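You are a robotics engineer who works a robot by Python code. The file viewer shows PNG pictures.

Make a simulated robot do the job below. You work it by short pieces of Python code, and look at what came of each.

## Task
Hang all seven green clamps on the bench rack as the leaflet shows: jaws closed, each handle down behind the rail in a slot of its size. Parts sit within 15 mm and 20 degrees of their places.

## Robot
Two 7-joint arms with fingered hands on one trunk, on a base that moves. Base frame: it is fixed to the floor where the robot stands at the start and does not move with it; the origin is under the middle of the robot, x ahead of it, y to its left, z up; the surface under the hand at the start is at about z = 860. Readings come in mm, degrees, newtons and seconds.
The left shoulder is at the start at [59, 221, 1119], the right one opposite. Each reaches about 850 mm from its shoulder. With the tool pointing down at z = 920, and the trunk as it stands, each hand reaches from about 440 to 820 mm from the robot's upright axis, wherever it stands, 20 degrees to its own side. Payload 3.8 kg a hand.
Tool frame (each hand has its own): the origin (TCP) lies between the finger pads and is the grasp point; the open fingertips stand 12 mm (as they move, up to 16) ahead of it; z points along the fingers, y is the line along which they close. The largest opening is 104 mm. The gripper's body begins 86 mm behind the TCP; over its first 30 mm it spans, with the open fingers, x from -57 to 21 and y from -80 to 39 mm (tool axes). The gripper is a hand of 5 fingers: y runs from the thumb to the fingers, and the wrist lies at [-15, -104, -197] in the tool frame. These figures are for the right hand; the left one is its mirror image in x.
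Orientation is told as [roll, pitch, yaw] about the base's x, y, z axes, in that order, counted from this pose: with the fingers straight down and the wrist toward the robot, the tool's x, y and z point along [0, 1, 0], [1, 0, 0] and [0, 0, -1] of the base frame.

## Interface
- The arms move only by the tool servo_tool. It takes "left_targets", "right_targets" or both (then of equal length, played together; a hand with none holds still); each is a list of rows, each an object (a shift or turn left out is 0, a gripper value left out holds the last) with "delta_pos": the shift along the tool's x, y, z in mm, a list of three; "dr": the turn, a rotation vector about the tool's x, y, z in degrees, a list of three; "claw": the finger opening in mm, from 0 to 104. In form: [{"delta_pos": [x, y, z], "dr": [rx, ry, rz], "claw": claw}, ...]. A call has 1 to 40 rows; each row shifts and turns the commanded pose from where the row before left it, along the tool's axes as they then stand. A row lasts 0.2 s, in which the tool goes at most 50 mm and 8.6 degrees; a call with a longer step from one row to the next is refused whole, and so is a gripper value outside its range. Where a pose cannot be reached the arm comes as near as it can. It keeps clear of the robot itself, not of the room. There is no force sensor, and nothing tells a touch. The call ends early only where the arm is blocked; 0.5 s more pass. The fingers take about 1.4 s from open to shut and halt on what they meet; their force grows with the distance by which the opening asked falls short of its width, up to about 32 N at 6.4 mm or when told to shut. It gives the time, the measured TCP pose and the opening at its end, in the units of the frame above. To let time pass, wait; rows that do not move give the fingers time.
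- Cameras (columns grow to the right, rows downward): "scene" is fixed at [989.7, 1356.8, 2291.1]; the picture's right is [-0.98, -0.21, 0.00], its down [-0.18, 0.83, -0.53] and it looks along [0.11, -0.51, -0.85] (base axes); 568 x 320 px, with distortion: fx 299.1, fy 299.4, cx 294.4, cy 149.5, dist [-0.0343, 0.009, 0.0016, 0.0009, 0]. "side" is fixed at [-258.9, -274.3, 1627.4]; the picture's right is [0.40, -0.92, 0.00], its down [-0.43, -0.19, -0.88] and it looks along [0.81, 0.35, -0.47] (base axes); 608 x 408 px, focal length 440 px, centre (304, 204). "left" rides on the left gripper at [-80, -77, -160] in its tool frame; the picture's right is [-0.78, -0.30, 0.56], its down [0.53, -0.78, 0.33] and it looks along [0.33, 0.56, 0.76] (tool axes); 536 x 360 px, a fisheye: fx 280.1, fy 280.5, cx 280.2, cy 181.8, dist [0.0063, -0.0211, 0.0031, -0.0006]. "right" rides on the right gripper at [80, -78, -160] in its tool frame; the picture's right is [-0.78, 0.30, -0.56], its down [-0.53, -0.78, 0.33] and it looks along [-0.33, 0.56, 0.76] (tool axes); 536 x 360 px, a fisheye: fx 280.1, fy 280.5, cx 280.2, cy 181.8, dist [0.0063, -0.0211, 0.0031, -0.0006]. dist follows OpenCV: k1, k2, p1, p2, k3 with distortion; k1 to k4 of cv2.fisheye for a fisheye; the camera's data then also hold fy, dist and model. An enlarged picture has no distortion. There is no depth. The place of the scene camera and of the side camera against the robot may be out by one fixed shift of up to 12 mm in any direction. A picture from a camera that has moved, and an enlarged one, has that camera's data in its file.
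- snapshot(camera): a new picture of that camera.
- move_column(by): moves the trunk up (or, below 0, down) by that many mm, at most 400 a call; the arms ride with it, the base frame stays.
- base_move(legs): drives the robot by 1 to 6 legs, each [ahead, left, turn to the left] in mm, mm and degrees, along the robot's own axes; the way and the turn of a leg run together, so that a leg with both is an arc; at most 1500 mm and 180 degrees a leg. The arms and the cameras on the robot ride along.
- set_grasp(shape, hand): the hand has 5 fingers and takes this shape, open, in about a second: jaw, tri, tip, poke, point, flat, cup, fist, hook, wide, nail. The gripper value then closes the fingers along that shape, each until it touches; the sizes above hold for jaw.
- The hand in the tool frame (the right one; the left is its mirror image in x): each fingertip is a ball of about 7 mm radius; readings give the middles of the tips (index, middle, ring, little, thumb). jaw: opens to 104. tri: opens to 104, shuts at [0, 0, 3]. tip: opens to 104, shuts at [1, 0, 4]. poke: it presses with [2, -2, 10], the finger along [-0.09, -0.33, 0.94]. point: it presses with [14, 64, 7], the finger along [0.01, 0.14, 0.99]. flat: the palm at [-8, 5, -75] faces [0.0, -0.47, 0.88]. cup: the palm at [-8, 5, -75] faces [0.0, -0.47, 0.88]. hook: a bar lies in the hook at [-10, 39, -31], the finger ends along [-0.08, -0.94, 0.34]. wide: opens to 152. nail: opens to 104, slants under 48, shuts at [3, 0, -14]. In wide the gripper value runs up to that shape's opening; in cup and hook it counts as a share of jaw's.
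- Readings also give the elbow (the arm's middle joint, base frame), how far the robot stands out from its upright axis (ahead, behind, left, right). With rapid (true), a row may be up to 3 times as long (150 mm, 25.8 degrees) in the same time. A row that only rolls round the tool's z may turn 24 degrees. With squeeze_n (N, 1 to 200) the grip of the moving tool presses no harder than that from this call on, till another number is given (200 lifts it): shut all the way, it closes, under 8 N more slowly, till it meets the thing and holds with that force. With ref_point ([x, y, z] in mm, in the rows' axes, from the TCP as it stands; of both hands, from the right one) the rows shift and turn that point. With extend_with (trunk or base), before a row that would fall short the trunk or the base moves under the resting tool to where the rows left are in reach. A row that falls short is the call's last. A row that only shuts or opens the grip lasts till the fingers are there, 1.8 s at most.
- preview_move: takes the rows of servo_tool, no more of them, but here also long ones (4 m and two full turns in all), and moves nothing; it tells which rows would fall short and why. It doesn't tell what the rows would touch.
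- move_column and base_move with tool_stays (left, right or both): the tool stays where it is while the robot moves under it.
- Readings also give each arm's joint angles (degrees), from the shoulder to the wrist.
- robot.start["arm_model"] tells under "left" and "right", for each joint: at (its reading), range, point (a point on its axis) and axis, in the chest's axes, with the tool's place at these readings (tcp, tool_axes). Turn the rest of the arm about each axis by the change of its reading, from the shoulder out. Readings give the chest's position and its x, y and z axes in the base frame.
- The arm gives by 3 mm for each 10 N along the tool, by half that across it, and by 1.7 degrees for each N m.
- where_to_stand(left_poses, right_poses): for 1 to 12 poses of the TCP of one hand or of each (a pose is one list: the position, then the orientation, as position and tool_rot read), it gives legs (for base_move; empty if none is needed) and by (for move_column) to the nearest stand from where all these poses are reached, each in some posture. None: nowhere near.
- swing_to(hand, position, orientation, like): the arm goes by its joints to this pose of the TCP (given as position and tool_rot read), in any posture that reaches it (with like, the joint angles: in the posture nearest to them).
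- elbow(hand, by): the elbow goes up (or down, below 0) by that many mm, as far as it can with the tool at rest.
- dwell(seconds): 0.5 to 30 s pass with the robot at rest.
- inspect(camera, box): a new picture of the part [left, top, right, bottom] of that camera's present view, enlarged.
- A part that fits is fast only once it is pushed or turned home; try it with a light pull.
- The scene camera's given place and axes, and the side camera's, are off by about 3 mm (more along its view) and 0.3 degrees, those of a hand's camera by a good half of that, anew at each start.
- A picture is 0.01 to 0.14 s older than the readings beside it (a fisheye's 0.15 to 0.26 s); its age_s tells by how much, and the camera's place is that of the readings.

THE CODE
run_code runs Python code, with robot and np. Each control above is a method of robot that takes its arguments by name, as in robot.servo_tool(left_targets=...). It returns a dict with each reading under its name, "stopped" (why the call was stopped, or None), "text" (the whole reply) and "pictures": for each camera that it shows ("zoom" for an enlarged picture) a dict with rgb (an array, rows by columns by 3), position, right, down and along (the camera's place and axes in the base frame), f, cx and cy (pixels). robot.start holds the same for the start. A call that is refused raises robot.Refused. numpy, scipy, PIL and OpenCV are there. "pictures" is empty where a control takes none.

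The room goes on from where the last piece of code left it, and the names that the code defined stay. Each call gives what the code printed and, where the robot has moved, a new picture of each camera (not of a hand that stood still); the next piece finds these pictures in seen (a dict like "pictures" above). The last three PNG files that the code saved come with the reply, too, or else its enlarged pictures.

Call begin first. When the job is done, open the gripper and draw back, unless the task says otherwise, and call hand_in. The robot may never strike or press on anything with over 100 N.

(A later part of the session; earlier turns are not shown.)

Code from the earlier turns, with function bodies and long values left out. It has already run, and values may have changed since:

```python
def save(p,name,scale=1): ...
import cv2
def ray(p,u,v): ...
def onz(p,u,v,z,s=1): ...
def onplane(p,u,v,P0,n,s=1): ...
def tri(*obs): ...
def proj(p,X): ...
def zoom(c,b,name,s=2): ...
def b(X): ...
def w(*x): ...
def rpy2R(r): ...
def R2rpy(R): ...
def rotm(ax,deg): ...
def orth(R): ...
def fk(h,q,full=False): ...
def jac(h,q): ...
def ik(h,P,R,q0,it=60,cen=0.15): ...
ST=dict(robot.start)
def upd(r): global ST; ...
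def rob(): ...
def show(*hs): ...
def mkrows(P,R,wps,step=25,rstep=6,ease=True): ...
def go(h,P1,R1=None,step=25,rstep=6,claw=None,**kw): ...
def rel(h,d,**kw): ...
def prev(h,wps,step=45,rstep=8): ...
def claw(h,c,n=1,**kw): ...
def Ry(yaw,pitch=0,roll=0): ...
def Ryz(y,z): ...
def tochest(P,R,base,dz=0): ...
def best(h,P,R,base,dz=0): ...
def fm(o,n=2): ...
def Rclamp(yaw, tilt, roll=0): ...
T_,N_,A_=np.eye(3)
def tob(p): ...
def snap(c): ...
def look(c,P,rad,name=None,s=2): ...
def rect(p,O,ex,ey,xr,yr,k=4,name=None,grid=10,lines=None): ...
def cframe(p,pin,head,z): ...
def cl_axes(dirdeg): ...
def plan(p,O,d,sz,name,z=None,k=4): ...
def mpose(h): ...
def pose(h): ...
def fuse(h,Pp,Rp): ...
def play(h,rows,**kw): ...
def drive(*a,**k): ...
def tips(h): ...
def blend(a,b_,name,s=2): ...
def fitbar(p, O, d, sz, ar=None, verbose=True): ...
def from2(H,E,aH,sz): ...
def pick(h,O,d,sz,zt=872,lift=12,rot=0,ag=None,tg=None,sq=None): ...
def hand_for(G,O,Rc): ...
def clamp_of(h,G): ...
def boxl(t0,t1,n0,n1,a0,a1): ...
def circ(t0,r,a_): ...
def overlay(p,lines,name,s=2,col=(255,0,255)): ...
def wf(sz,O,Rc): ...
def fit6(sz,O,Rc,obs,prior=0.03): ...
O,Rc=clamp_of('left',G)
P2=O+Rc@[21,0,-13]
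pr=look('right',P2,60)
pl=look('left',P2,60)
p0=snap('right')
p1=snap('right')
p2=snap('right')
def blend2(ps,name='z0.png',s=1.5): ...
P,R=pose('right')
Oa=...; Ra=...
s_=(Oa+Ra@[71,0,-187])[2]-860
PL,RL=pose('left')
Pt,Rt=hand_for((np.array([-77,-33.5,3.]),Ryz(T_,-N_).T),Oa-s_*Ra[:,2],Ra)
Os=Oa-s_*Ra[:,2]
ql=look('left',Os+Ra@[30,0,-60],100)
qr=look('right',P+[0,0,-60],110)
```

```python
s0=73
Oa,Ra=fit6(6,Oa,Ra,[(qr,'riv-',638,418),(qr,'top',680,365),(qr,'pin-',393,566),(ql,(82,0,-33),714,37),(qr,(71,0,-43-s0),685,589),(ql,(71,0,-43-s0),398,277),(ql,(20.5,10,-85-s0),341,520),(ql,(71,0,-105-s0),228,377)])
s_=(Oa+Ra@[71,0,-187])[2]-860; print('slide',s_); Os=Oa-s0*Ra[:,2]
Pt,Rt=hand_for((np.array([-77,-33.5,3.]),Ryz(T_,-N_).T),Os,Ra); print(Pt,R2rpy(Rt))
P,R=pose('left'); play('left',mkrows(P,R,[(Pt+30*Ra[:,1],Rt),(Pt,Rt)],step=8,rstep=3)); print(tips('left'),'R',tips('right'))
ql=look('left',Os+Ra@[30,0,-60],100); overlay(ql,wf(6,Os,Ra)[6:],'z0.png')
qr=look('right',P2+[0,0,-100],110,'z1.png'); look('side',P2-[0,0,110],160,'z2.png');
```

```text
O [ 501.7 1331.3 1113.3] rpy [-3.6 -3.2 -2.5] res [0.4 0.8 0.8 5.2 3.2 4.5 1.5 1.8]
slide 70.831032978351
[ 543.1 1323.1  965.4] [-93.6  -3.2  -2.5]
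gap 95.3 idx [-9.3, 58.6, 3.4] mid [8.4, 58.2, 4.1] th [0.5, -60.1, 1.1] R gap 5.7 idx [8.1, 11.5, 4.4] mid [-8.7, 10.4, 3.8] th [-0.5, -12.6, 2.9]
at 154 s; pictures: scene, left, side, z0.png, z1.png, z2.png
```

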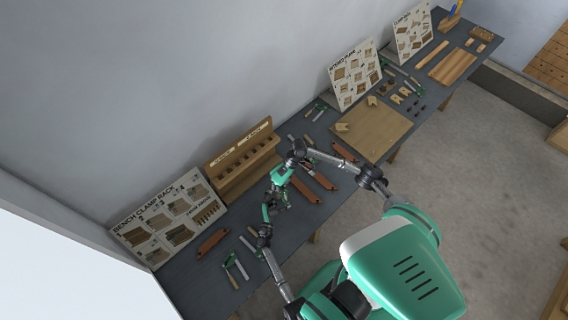

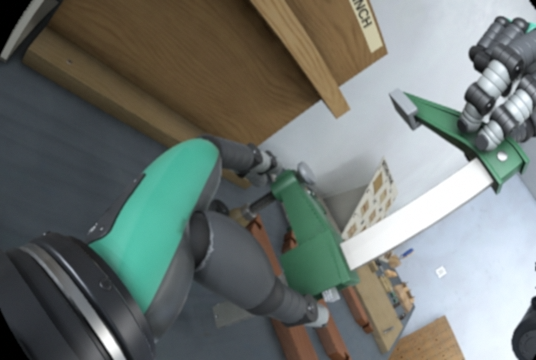

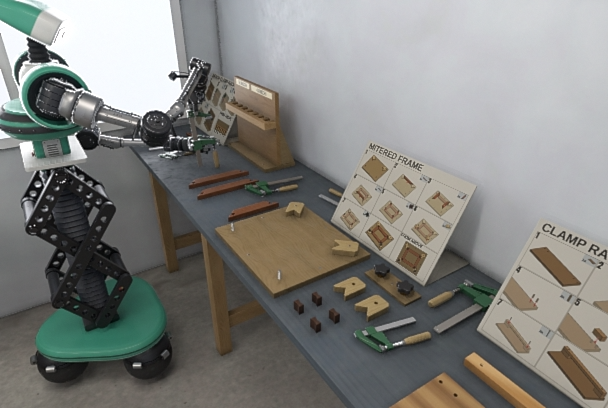

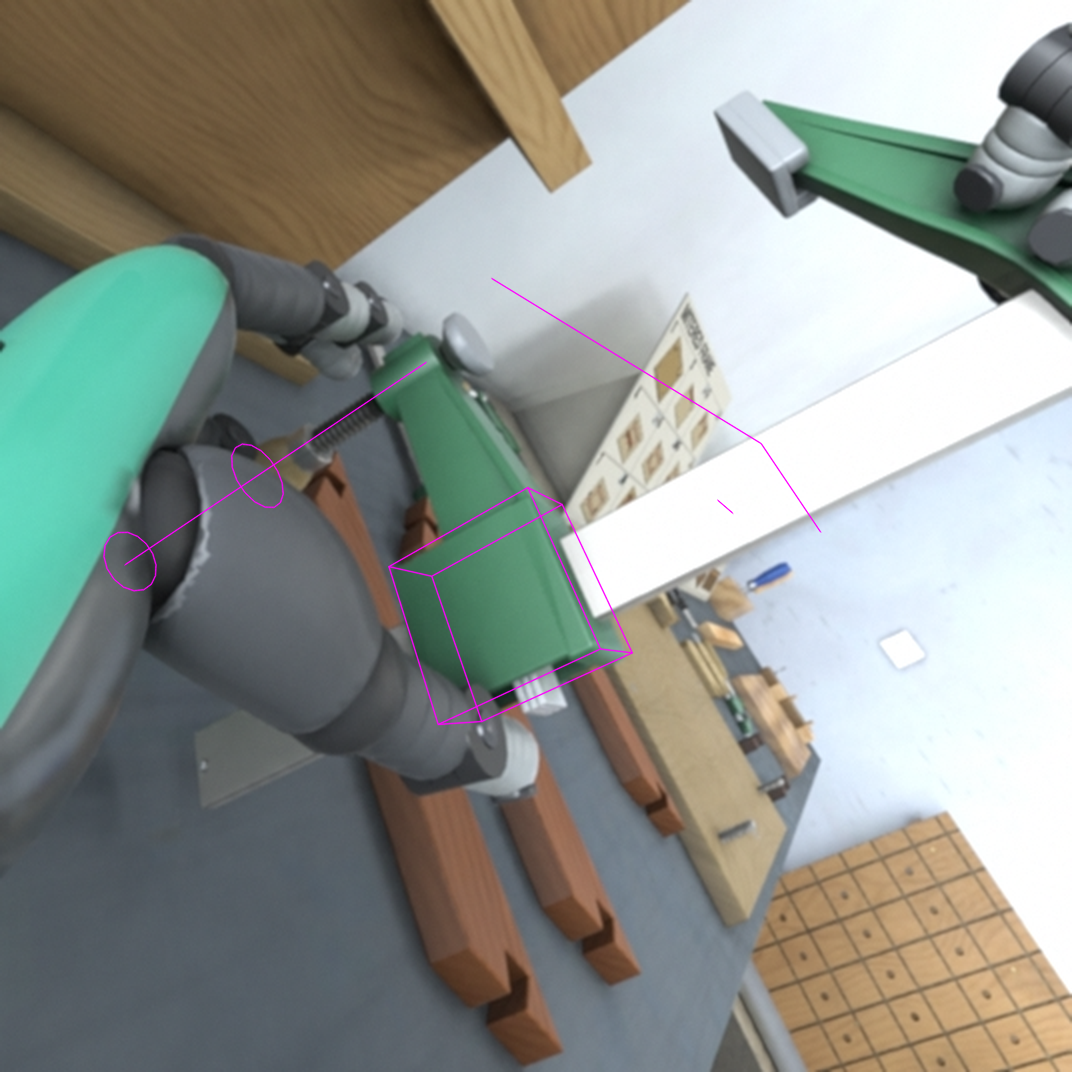

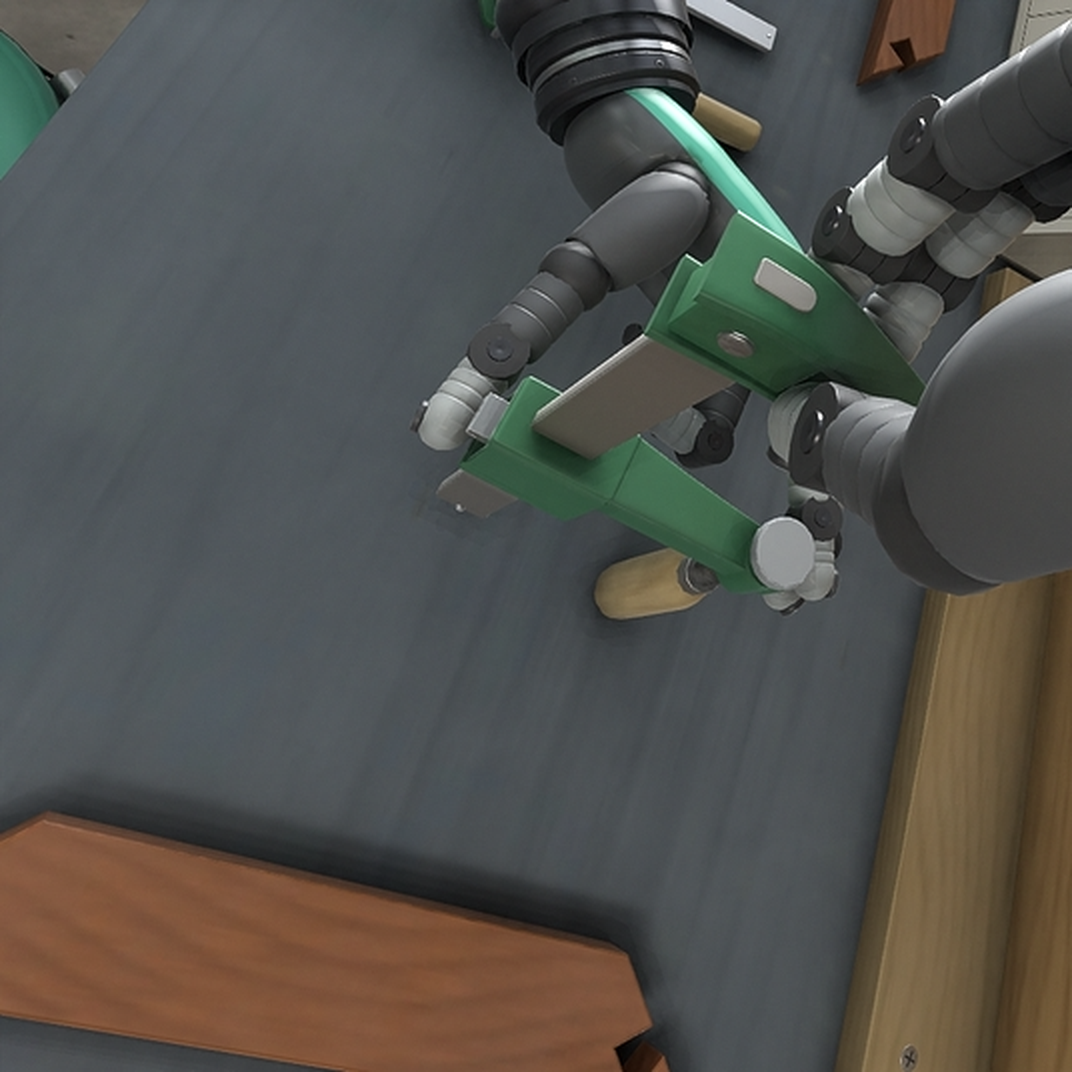

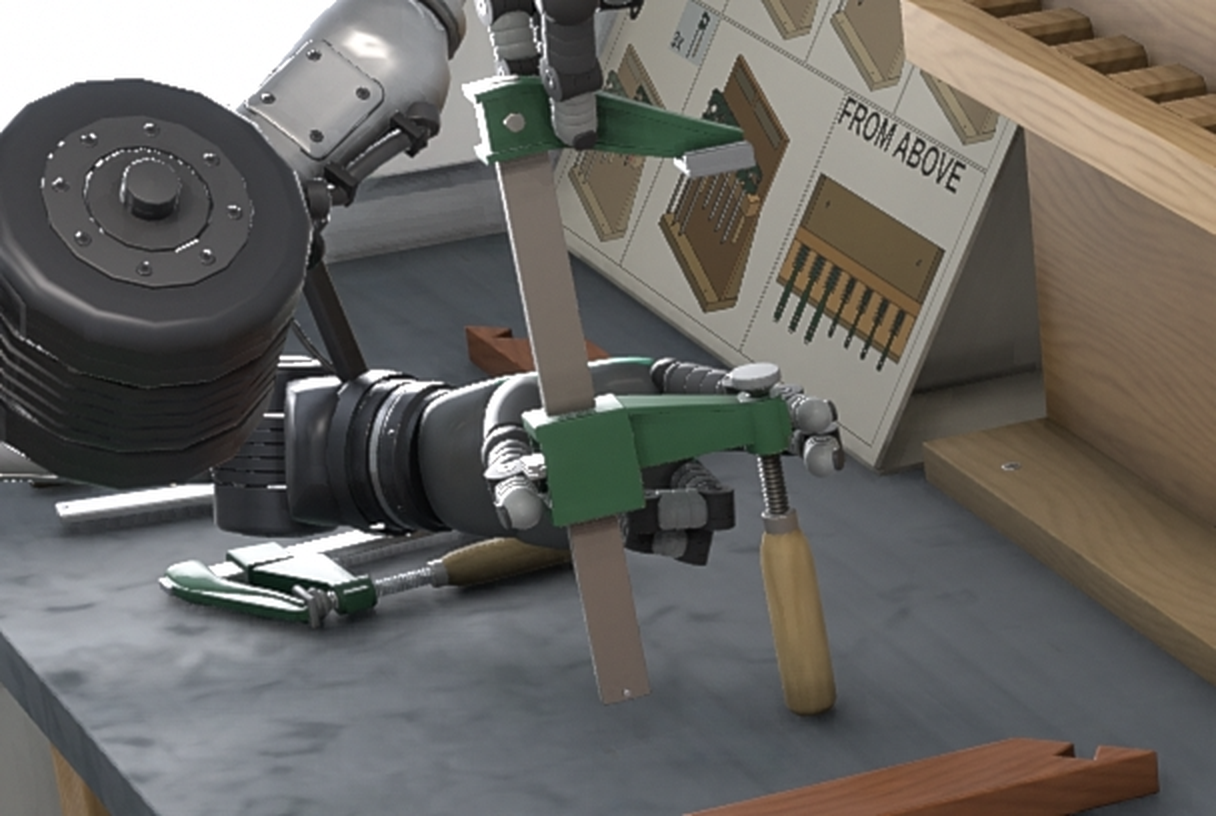

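```python
rel('left',[0,0,2],step=3)
claw('left',93); claw('left',75,n=2); print(tips('left'),'R',tips('right'))
rel('left',66*Ra[:,2],step=6); print(tips('left'),'R',tips('right'))
ql=look('left',P2+[0,0,-35],90,'z0.png'); qr=look('right',P2+[0,0,-60],110,'z1.png'); look('side',P2-[0,0,90],160,'z2.png');
```

```text
gap 74.8 idx [-7.6, 43.8, 3.3] mid [9.0, 45.2, 3.1] th [0.9, -48.7, 1.8] R gap 5.1 idx [8.7, 12.5, 4.6] mid [-7.9, 10.6, 4.1] th [2.2, -12.1, 2.5]
gap 77.4 idx [-7.6, 43.8, 3.3] mid [9.0, 45.2, 3.1] th [0.8, -45.5, 4.5] R gap 6.1 idx [8.4, 11.3, 3.8] mid [-9.6, 10.8, 3.5] th [0.8, -11.9, 1.3]
at 163 s; pictures: scene, left, side, z0.png, z1.png, z2.png
```

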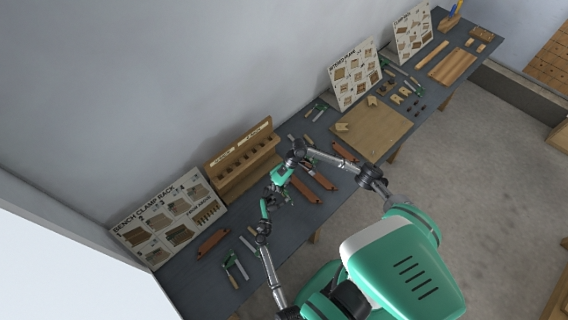

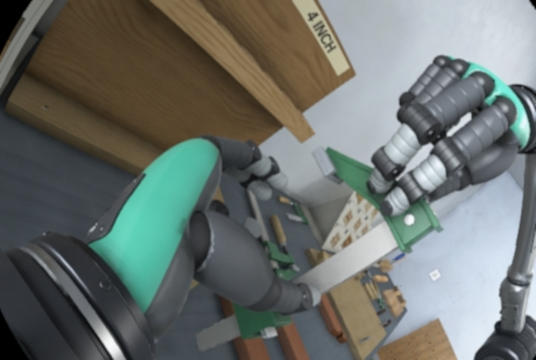

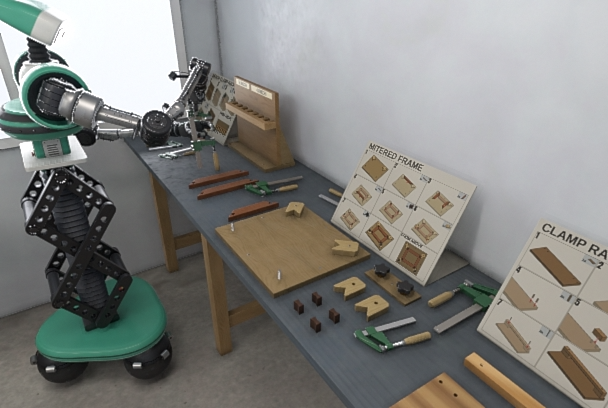

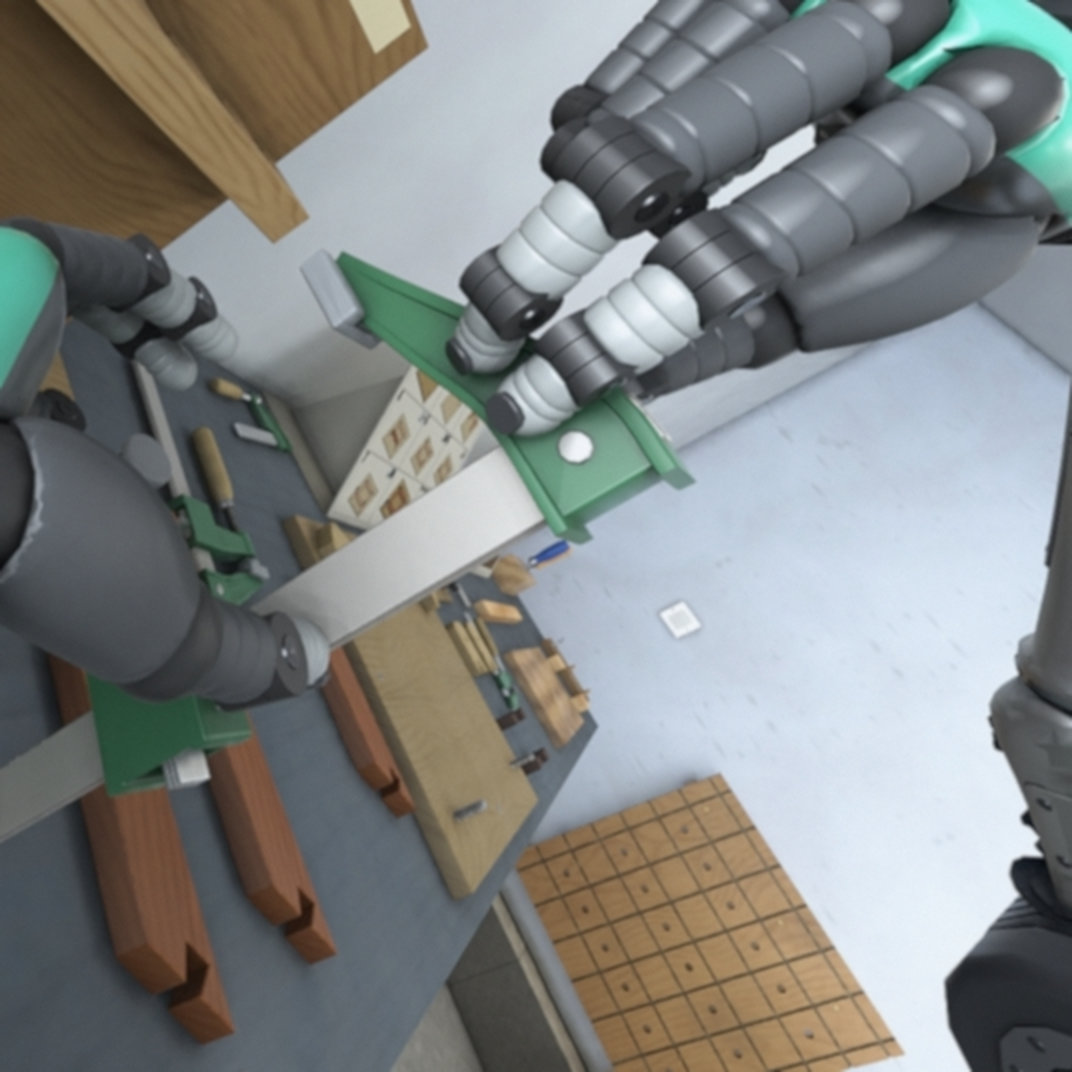

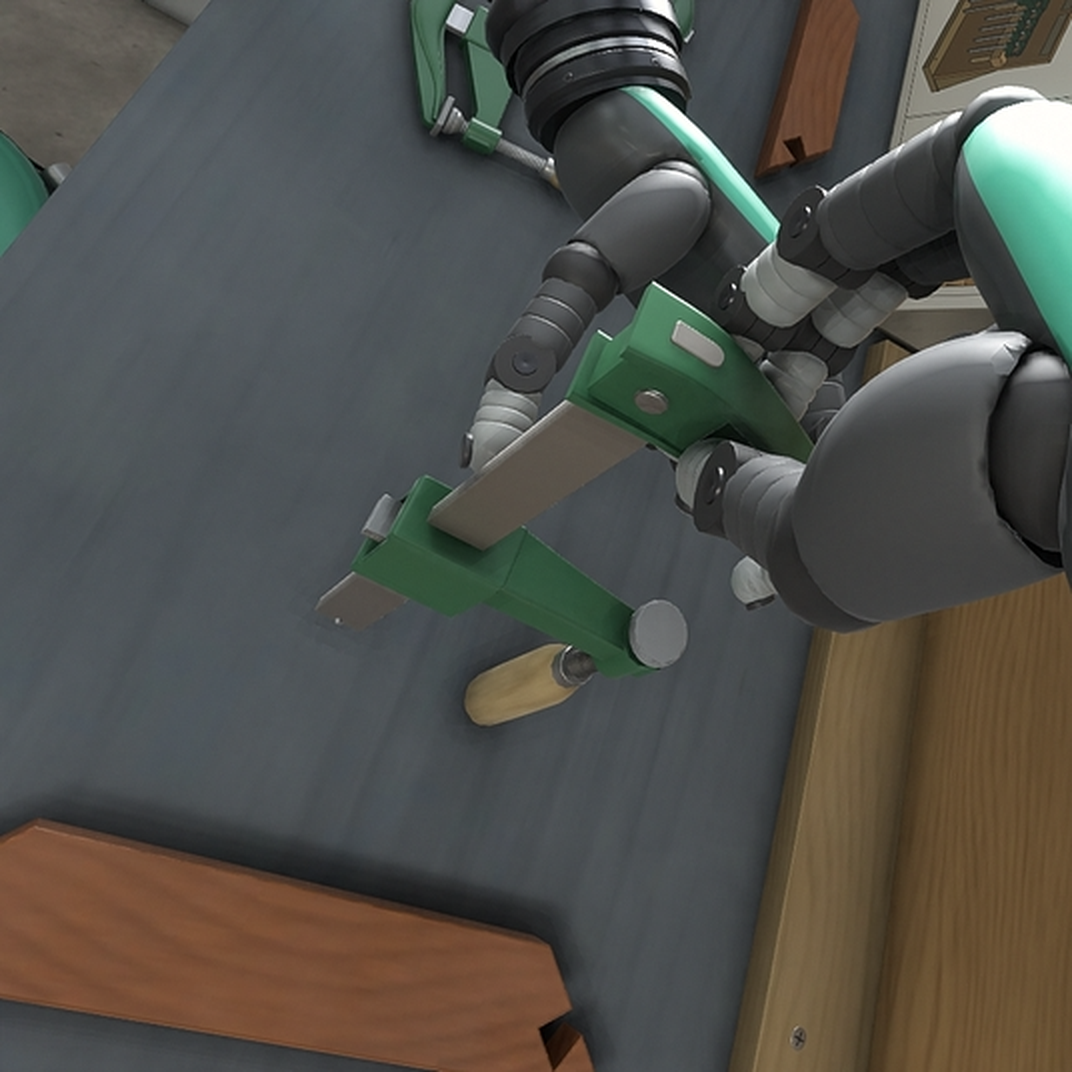

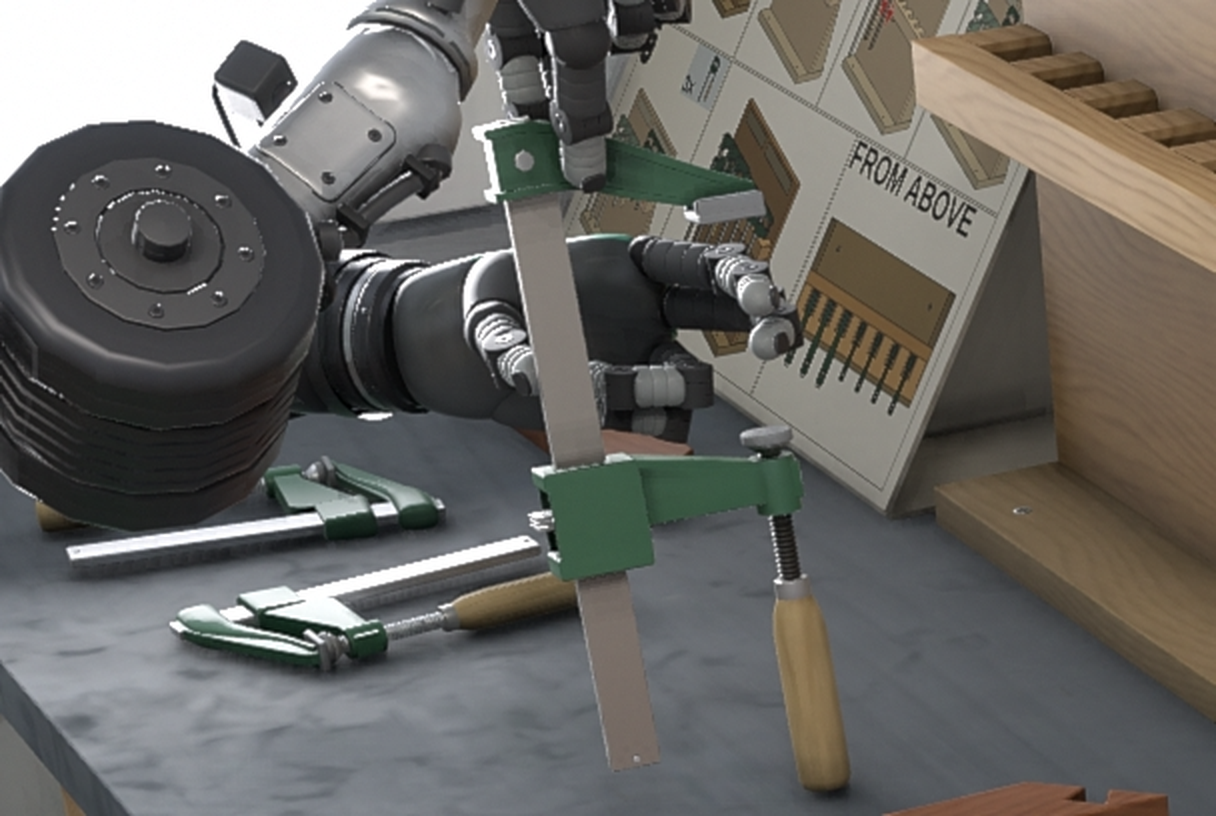

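```python
PL,RL=pose('left'); go('left',PL+[0,25,0],RL,step=8); claw('left',104)
Pt=np.array([541,1345,966.]); go('left',Pt,Rclamp(-6,-6)@Ryz(T_,-N_),step=12); print(tips('left'),'R',tips('right'))
ql=look('left',[530,1315,1010],120,'z0.png'); qr=look('right',P2+[0,0,-100],110,'z1.png'); qs=look('side',P2-[0,0,110],160,'z2.png');
```

```text
gap 97.9 idx [-7.7, 56.8, 2.9] mid [9.5, 58.4, 4.2] th [-0.1, -59.1, 1.5] R gap 6.0 idx [8.4, 11.3, 3.8] mid [-8.1, 11.5, 4.5] th [0.3, -12.3, 2.8]
at 173 s; pictures: scene, left, side, z0.png, z1.png, z2.png
```

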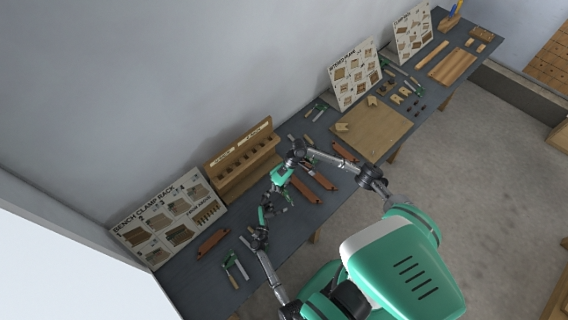

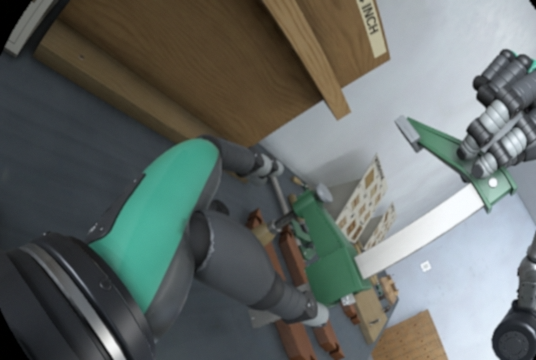

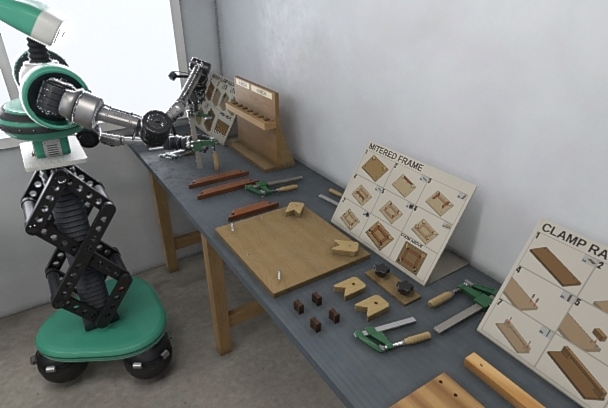

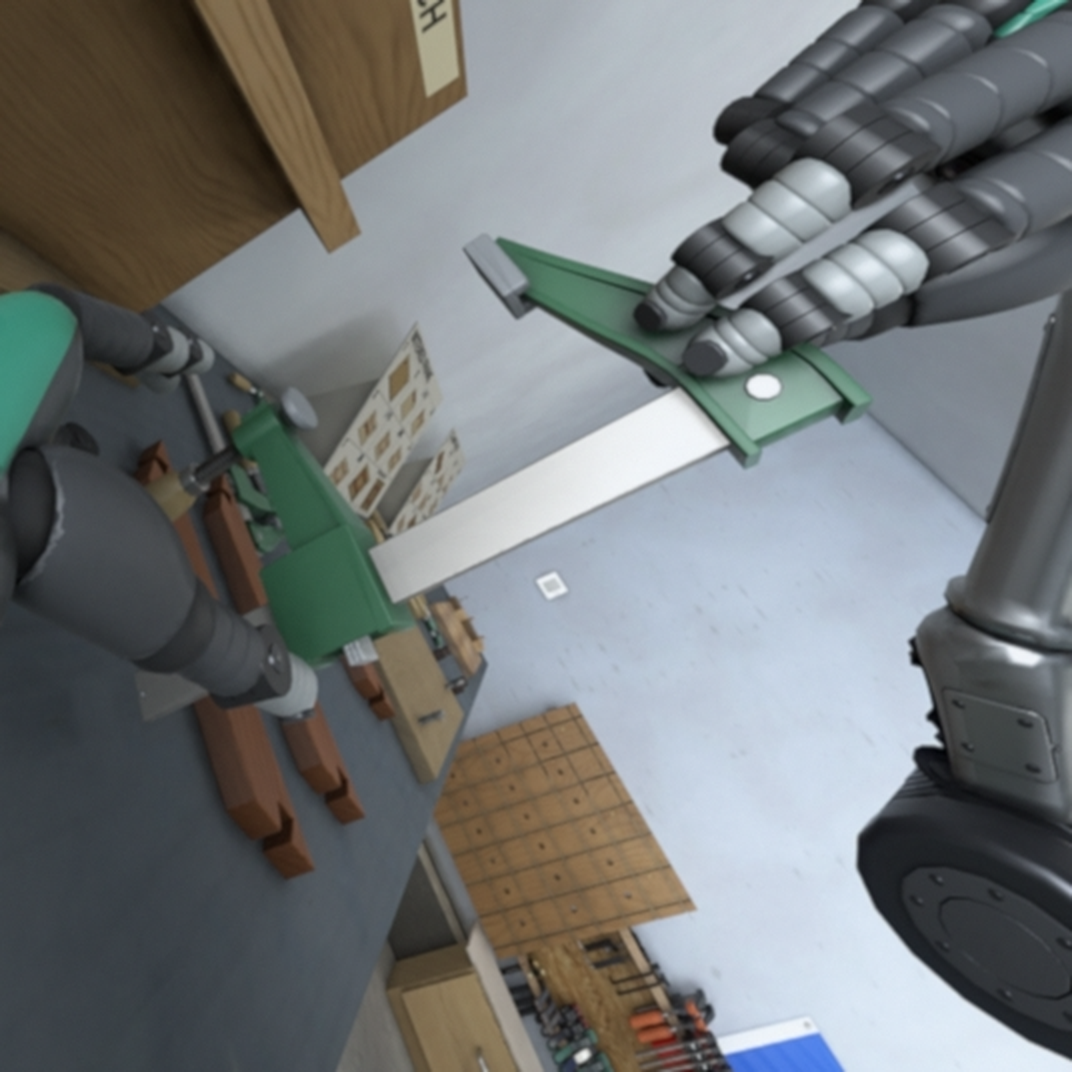

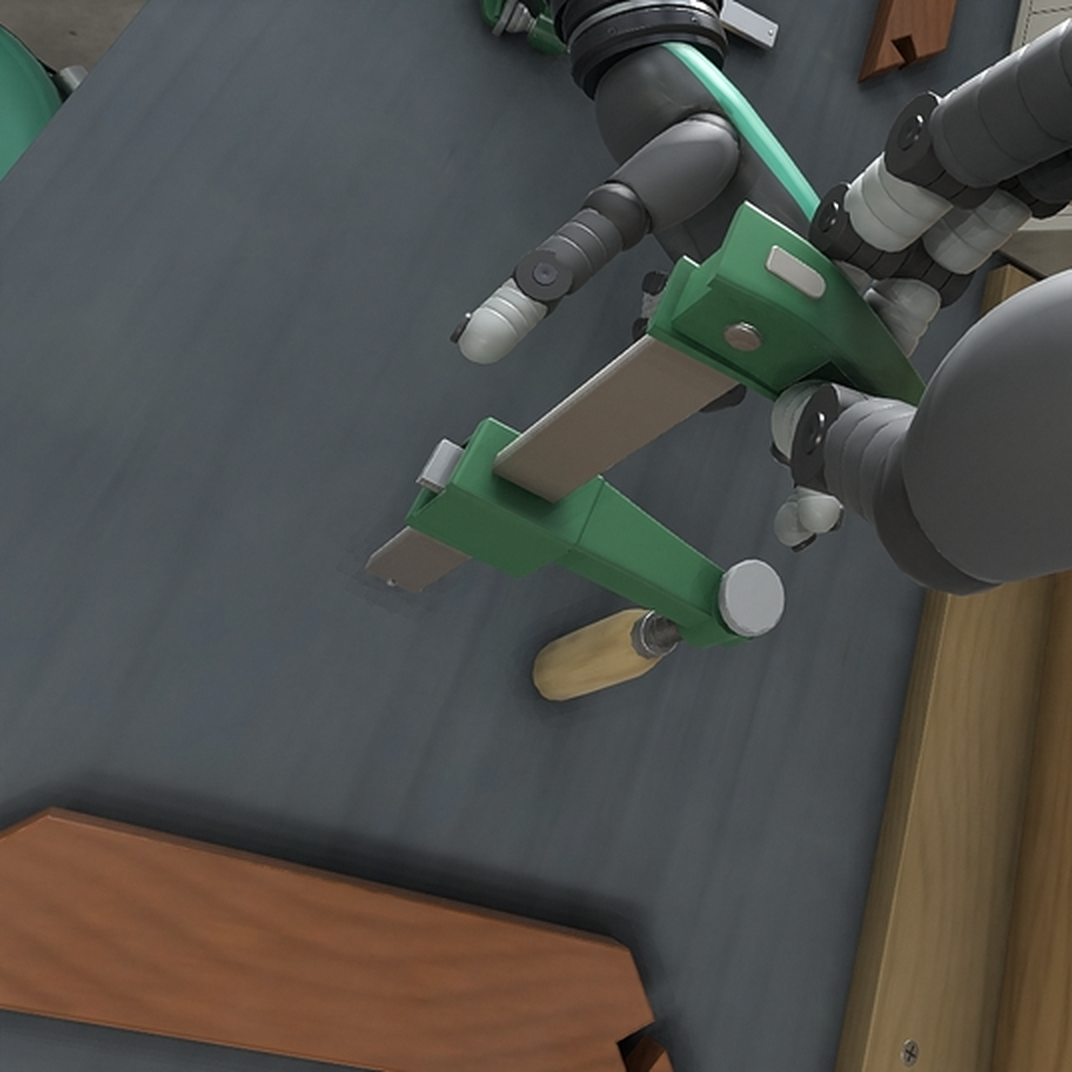

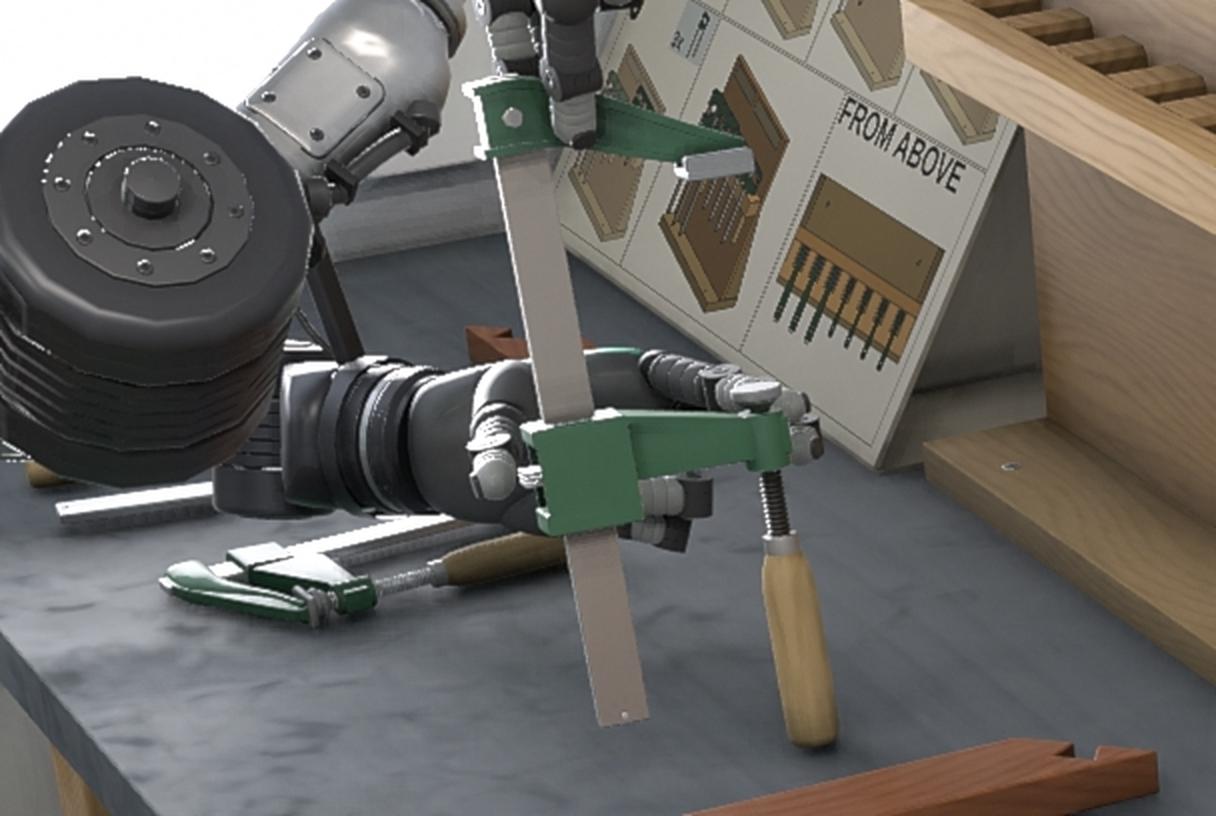

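```python
print('swivel',tri((qr,752,598,2),(ql,299,407,2)),'tab',tri((qr,441,465,2),(ql,361,653,2)),'fer',tri((qr,657,634,2),(ql,190,481,2)))
for s0 in (72,75,78):
    o_,r_=fit6(6,Oa,Ra,[(qr,'riv-',743,336),(qr,'top',796,271),(qr,'pin-',391,582),(ql,'riv+',763,386),(ql,'pin+',143,690),(qr,(71,0,-44-s0),752,598),(ql,(71,0,-44-s0),299,407),(ql,(20.5,10,-85-s0),260,570),(qr,(20.5,-10,-85-s0),520,576),(ql,(71,0,-106-s0),190,481),(ql,(-20,0,-63-s0),361,653),(qr,(-20,0,-63-s0),441,465)],prior=0.005)
    if s0==75: Oa,Ra=o_,r_
Os=Oa-75*Ra[:,2]
Pt,Rt=hand_for((np.array([-76,-33,-2.]),Ryz(T_,-N_).T),Os,Ra); print(Pt,R2rpy(Rt))
P,R=pose('left'); play('left',mkrows(P,R,[(Pt+25*Ra[:,1],Rt),(Pt,Rt)],step=6,rstep=3)); print(tips('left'),'R',tips('right'))
ql=look('left',Os+Ra@[30,0,-60],100,'z0.png')
qr=look('right',Os+Ra@[33,0,-70],75,'z1.png'); look('side',Os+Ra@[33,0,-70],90,'z2.png');
```

```text
swivel (array([ 574. , 1301.5,  997.2]), [0.2, 0.2]) tab (array([ 484.9, 1308.7,  979.5]), [0.1, 0.1]) fer (array([ 574.4, 1291.1,  937.8]), [0.7, 0.7])
O [ 503.6 1335.3 1113.9] rpy [-11.7  -0.9  -6.3] res [0.2 1.1 3.1 5.  4.8 3.5 3.8 1.8 1.8 2.8 2.4 2.4]
O [ 503.1 1334.5 1116.1] rpy [-11.3  -1.1  -6.2] res [0.2 0.8 2.  3.1 3.6 2.7 3.1 2.  1.7 2.2 2.  2.1]
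O [ 502.6 1333.6 1118.3] rpy [-10.9  -1.3  -6.2] res [0.5 0.8 1.1 1.3 2.3 2.  2.5 2.4 1.8 1.5 1.9 2.1]
[ 535.3 1299.3  969. ] [-101.3   -1.1   -6.2]
gap 99.6 idx [-8.2, 60.1, 2.0] mid [9.5, 58.4, 4.2] th [-1.7, -59.7, 0.5] R gap 6.4 idx [9.4, 10.3, 4.1] mid [-14.0, 10.8, 4.2] th [-2.1, -12.5, 3.2]
at 178 s; pictures: scene, left, side, z0.png, z1.png, z2.png
```

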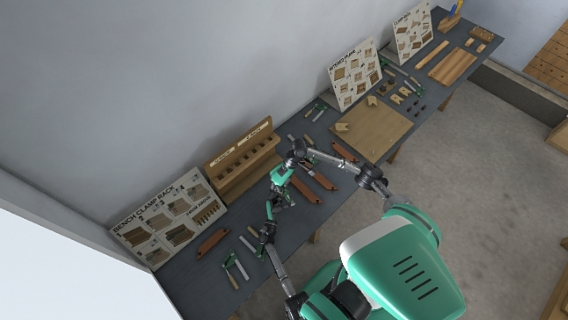

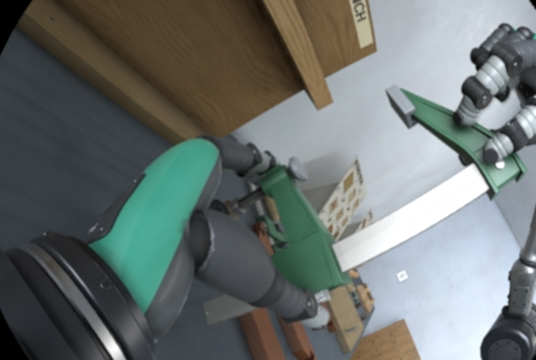

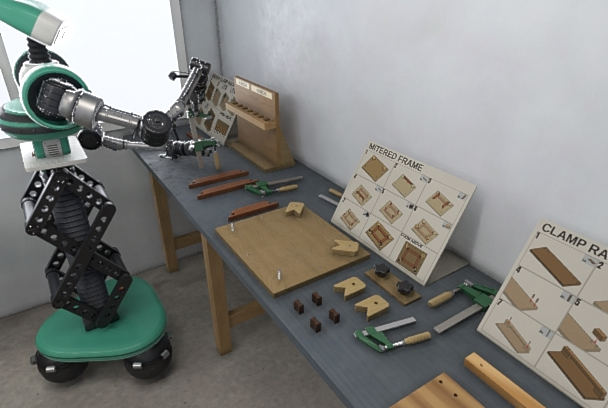

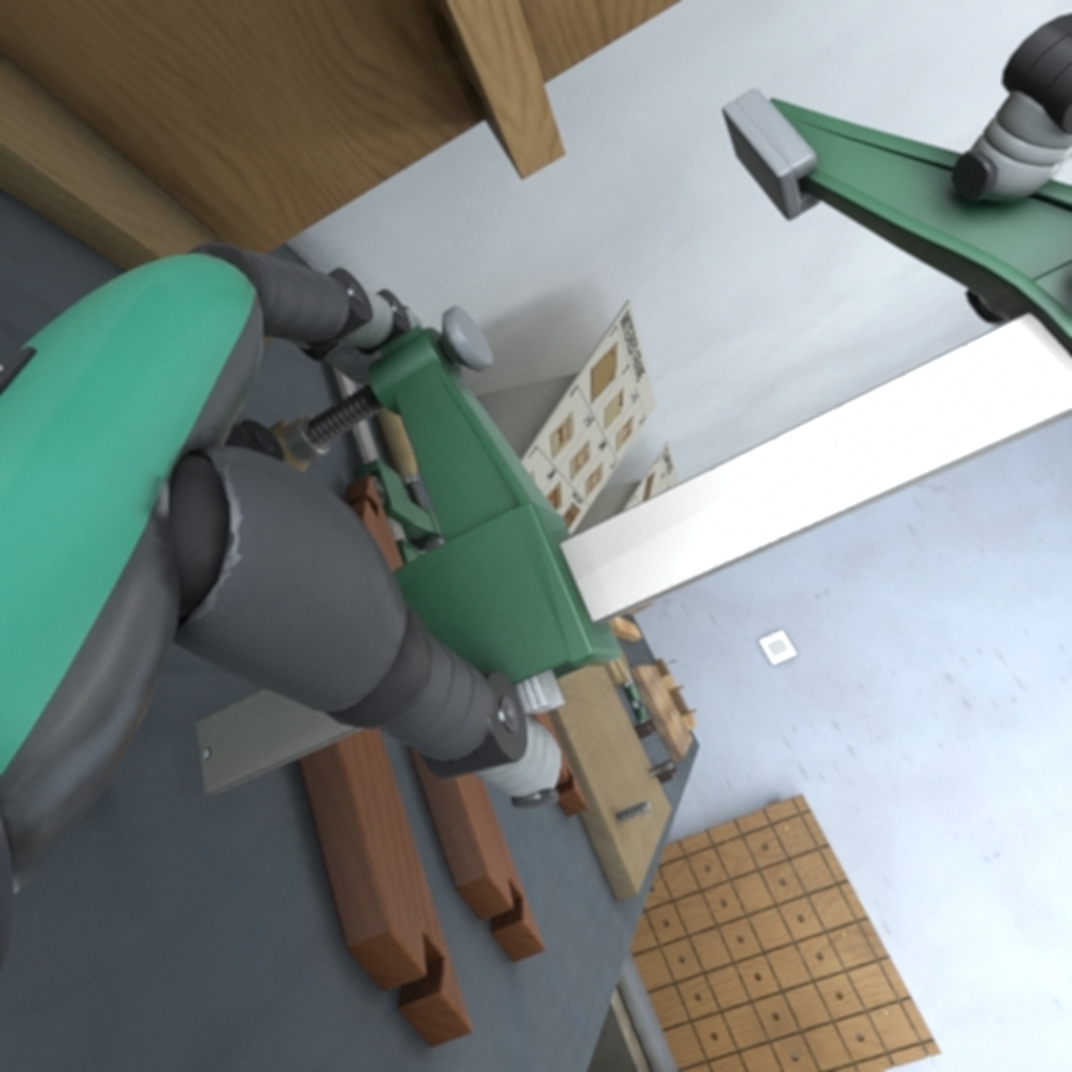

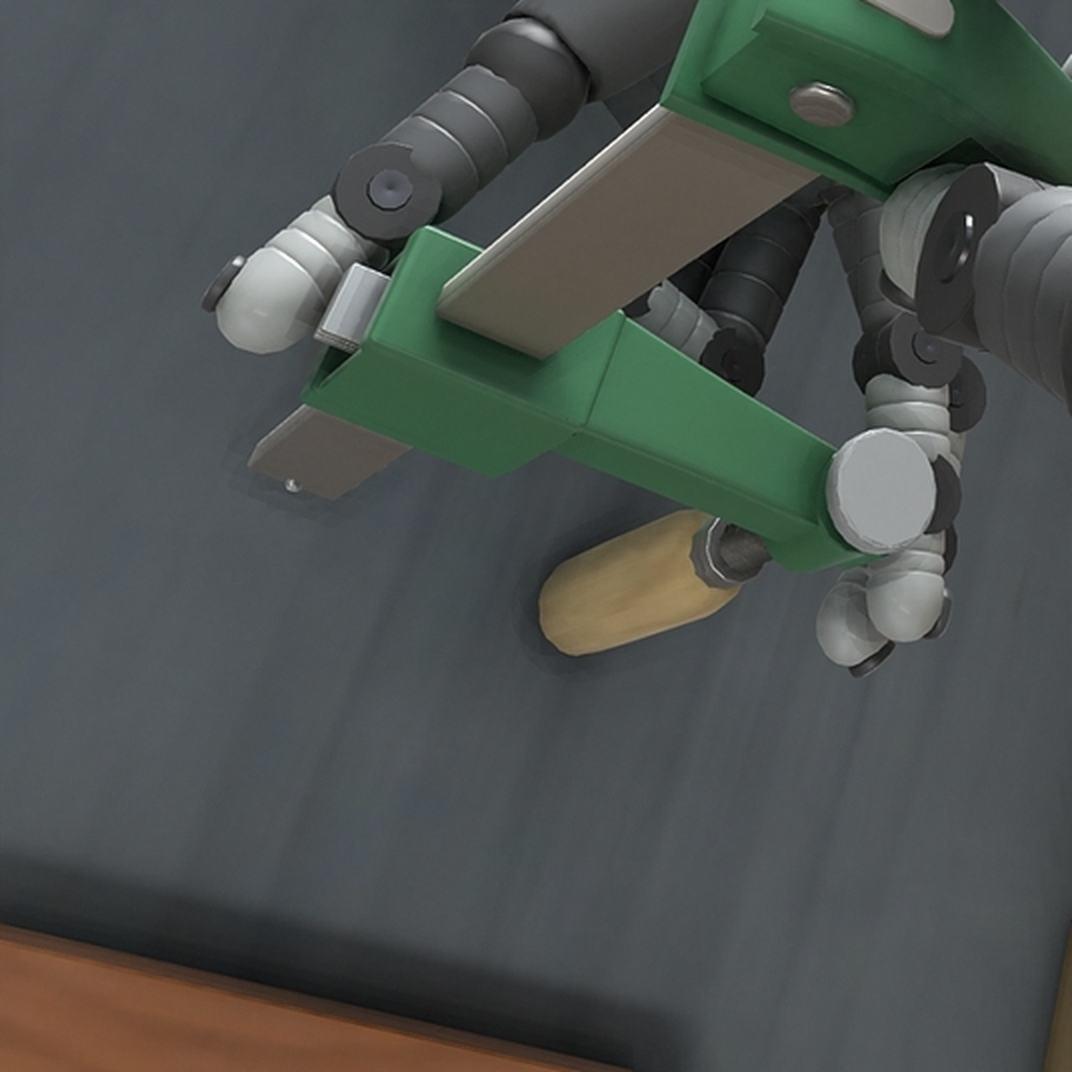

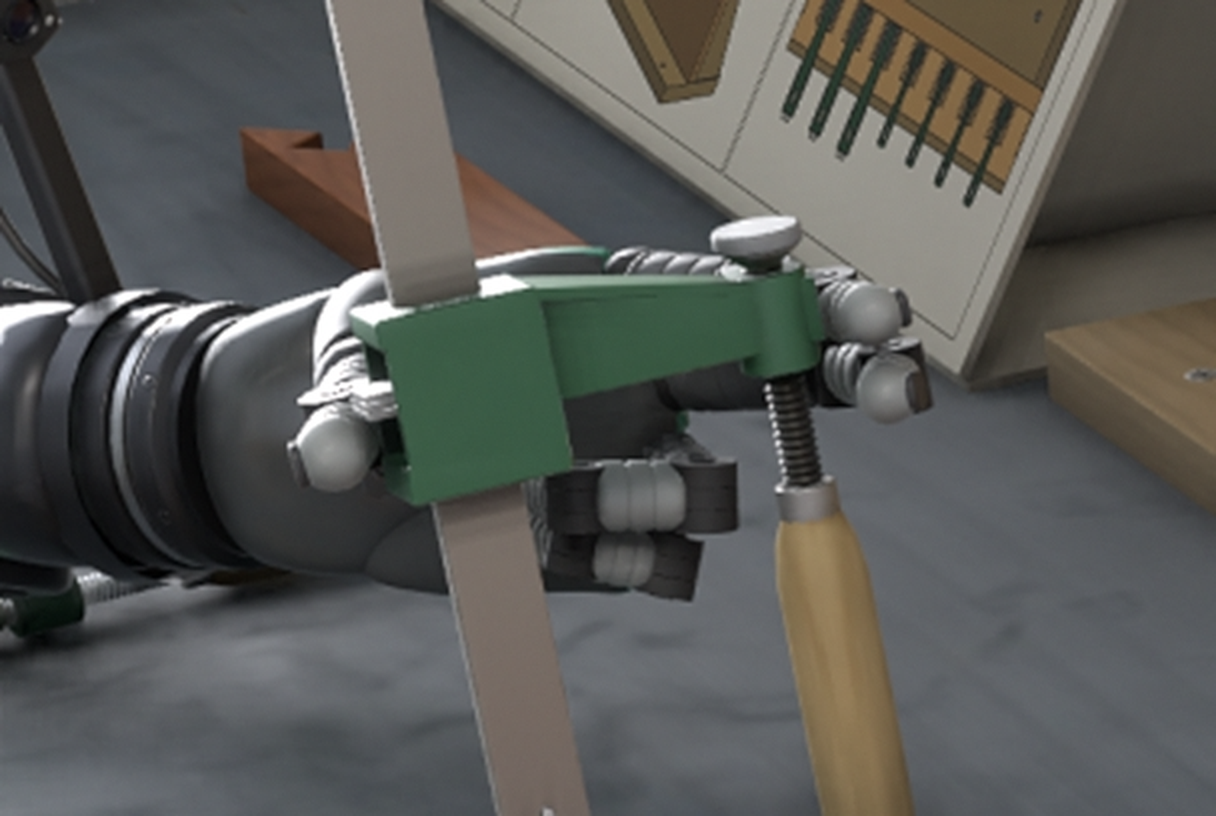

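```python
claw('left',93); claw('left',80,n=2); print(tips('left'),'R',tips('right'))
if ST['left_finger_gap']>87:
    rel('left',70*Ra[:,2],step=7); print(tips('left'),'R',tips('right'))
ql=look('left',P2+[0,0,-35],90,'z0.png'); qr=look('right',P2+[0,0,-60],110,'z1.png'); look('side',P2-[0,0,90],160,'z2.png');
```

```text
gap 92.2 idx [-9.2, 56.7, 3.0] mid [8.4, 48.4, 4.8] th [0.8, -51.8, 3.3] R gap 6.6 idx [7.5, 11.1, 3.9] mid [-9.7, 10.9, 3.3] th [-2.1, -12.5, 3.2]
gap 92.2 idx [-8.9, 56.7, 2.9] mid [8.4, 48.4, 4.8] th [0.5, -52.8, 2.7] R gap 6.6 idx [7.2, 10.2, 3.9] mid [-9.7, 10.9, 3.3] th [-2.1, -12.5, 3.2]
at 182 s; pictures: scene, left, side, z0.png, z1.png, z2.png
```

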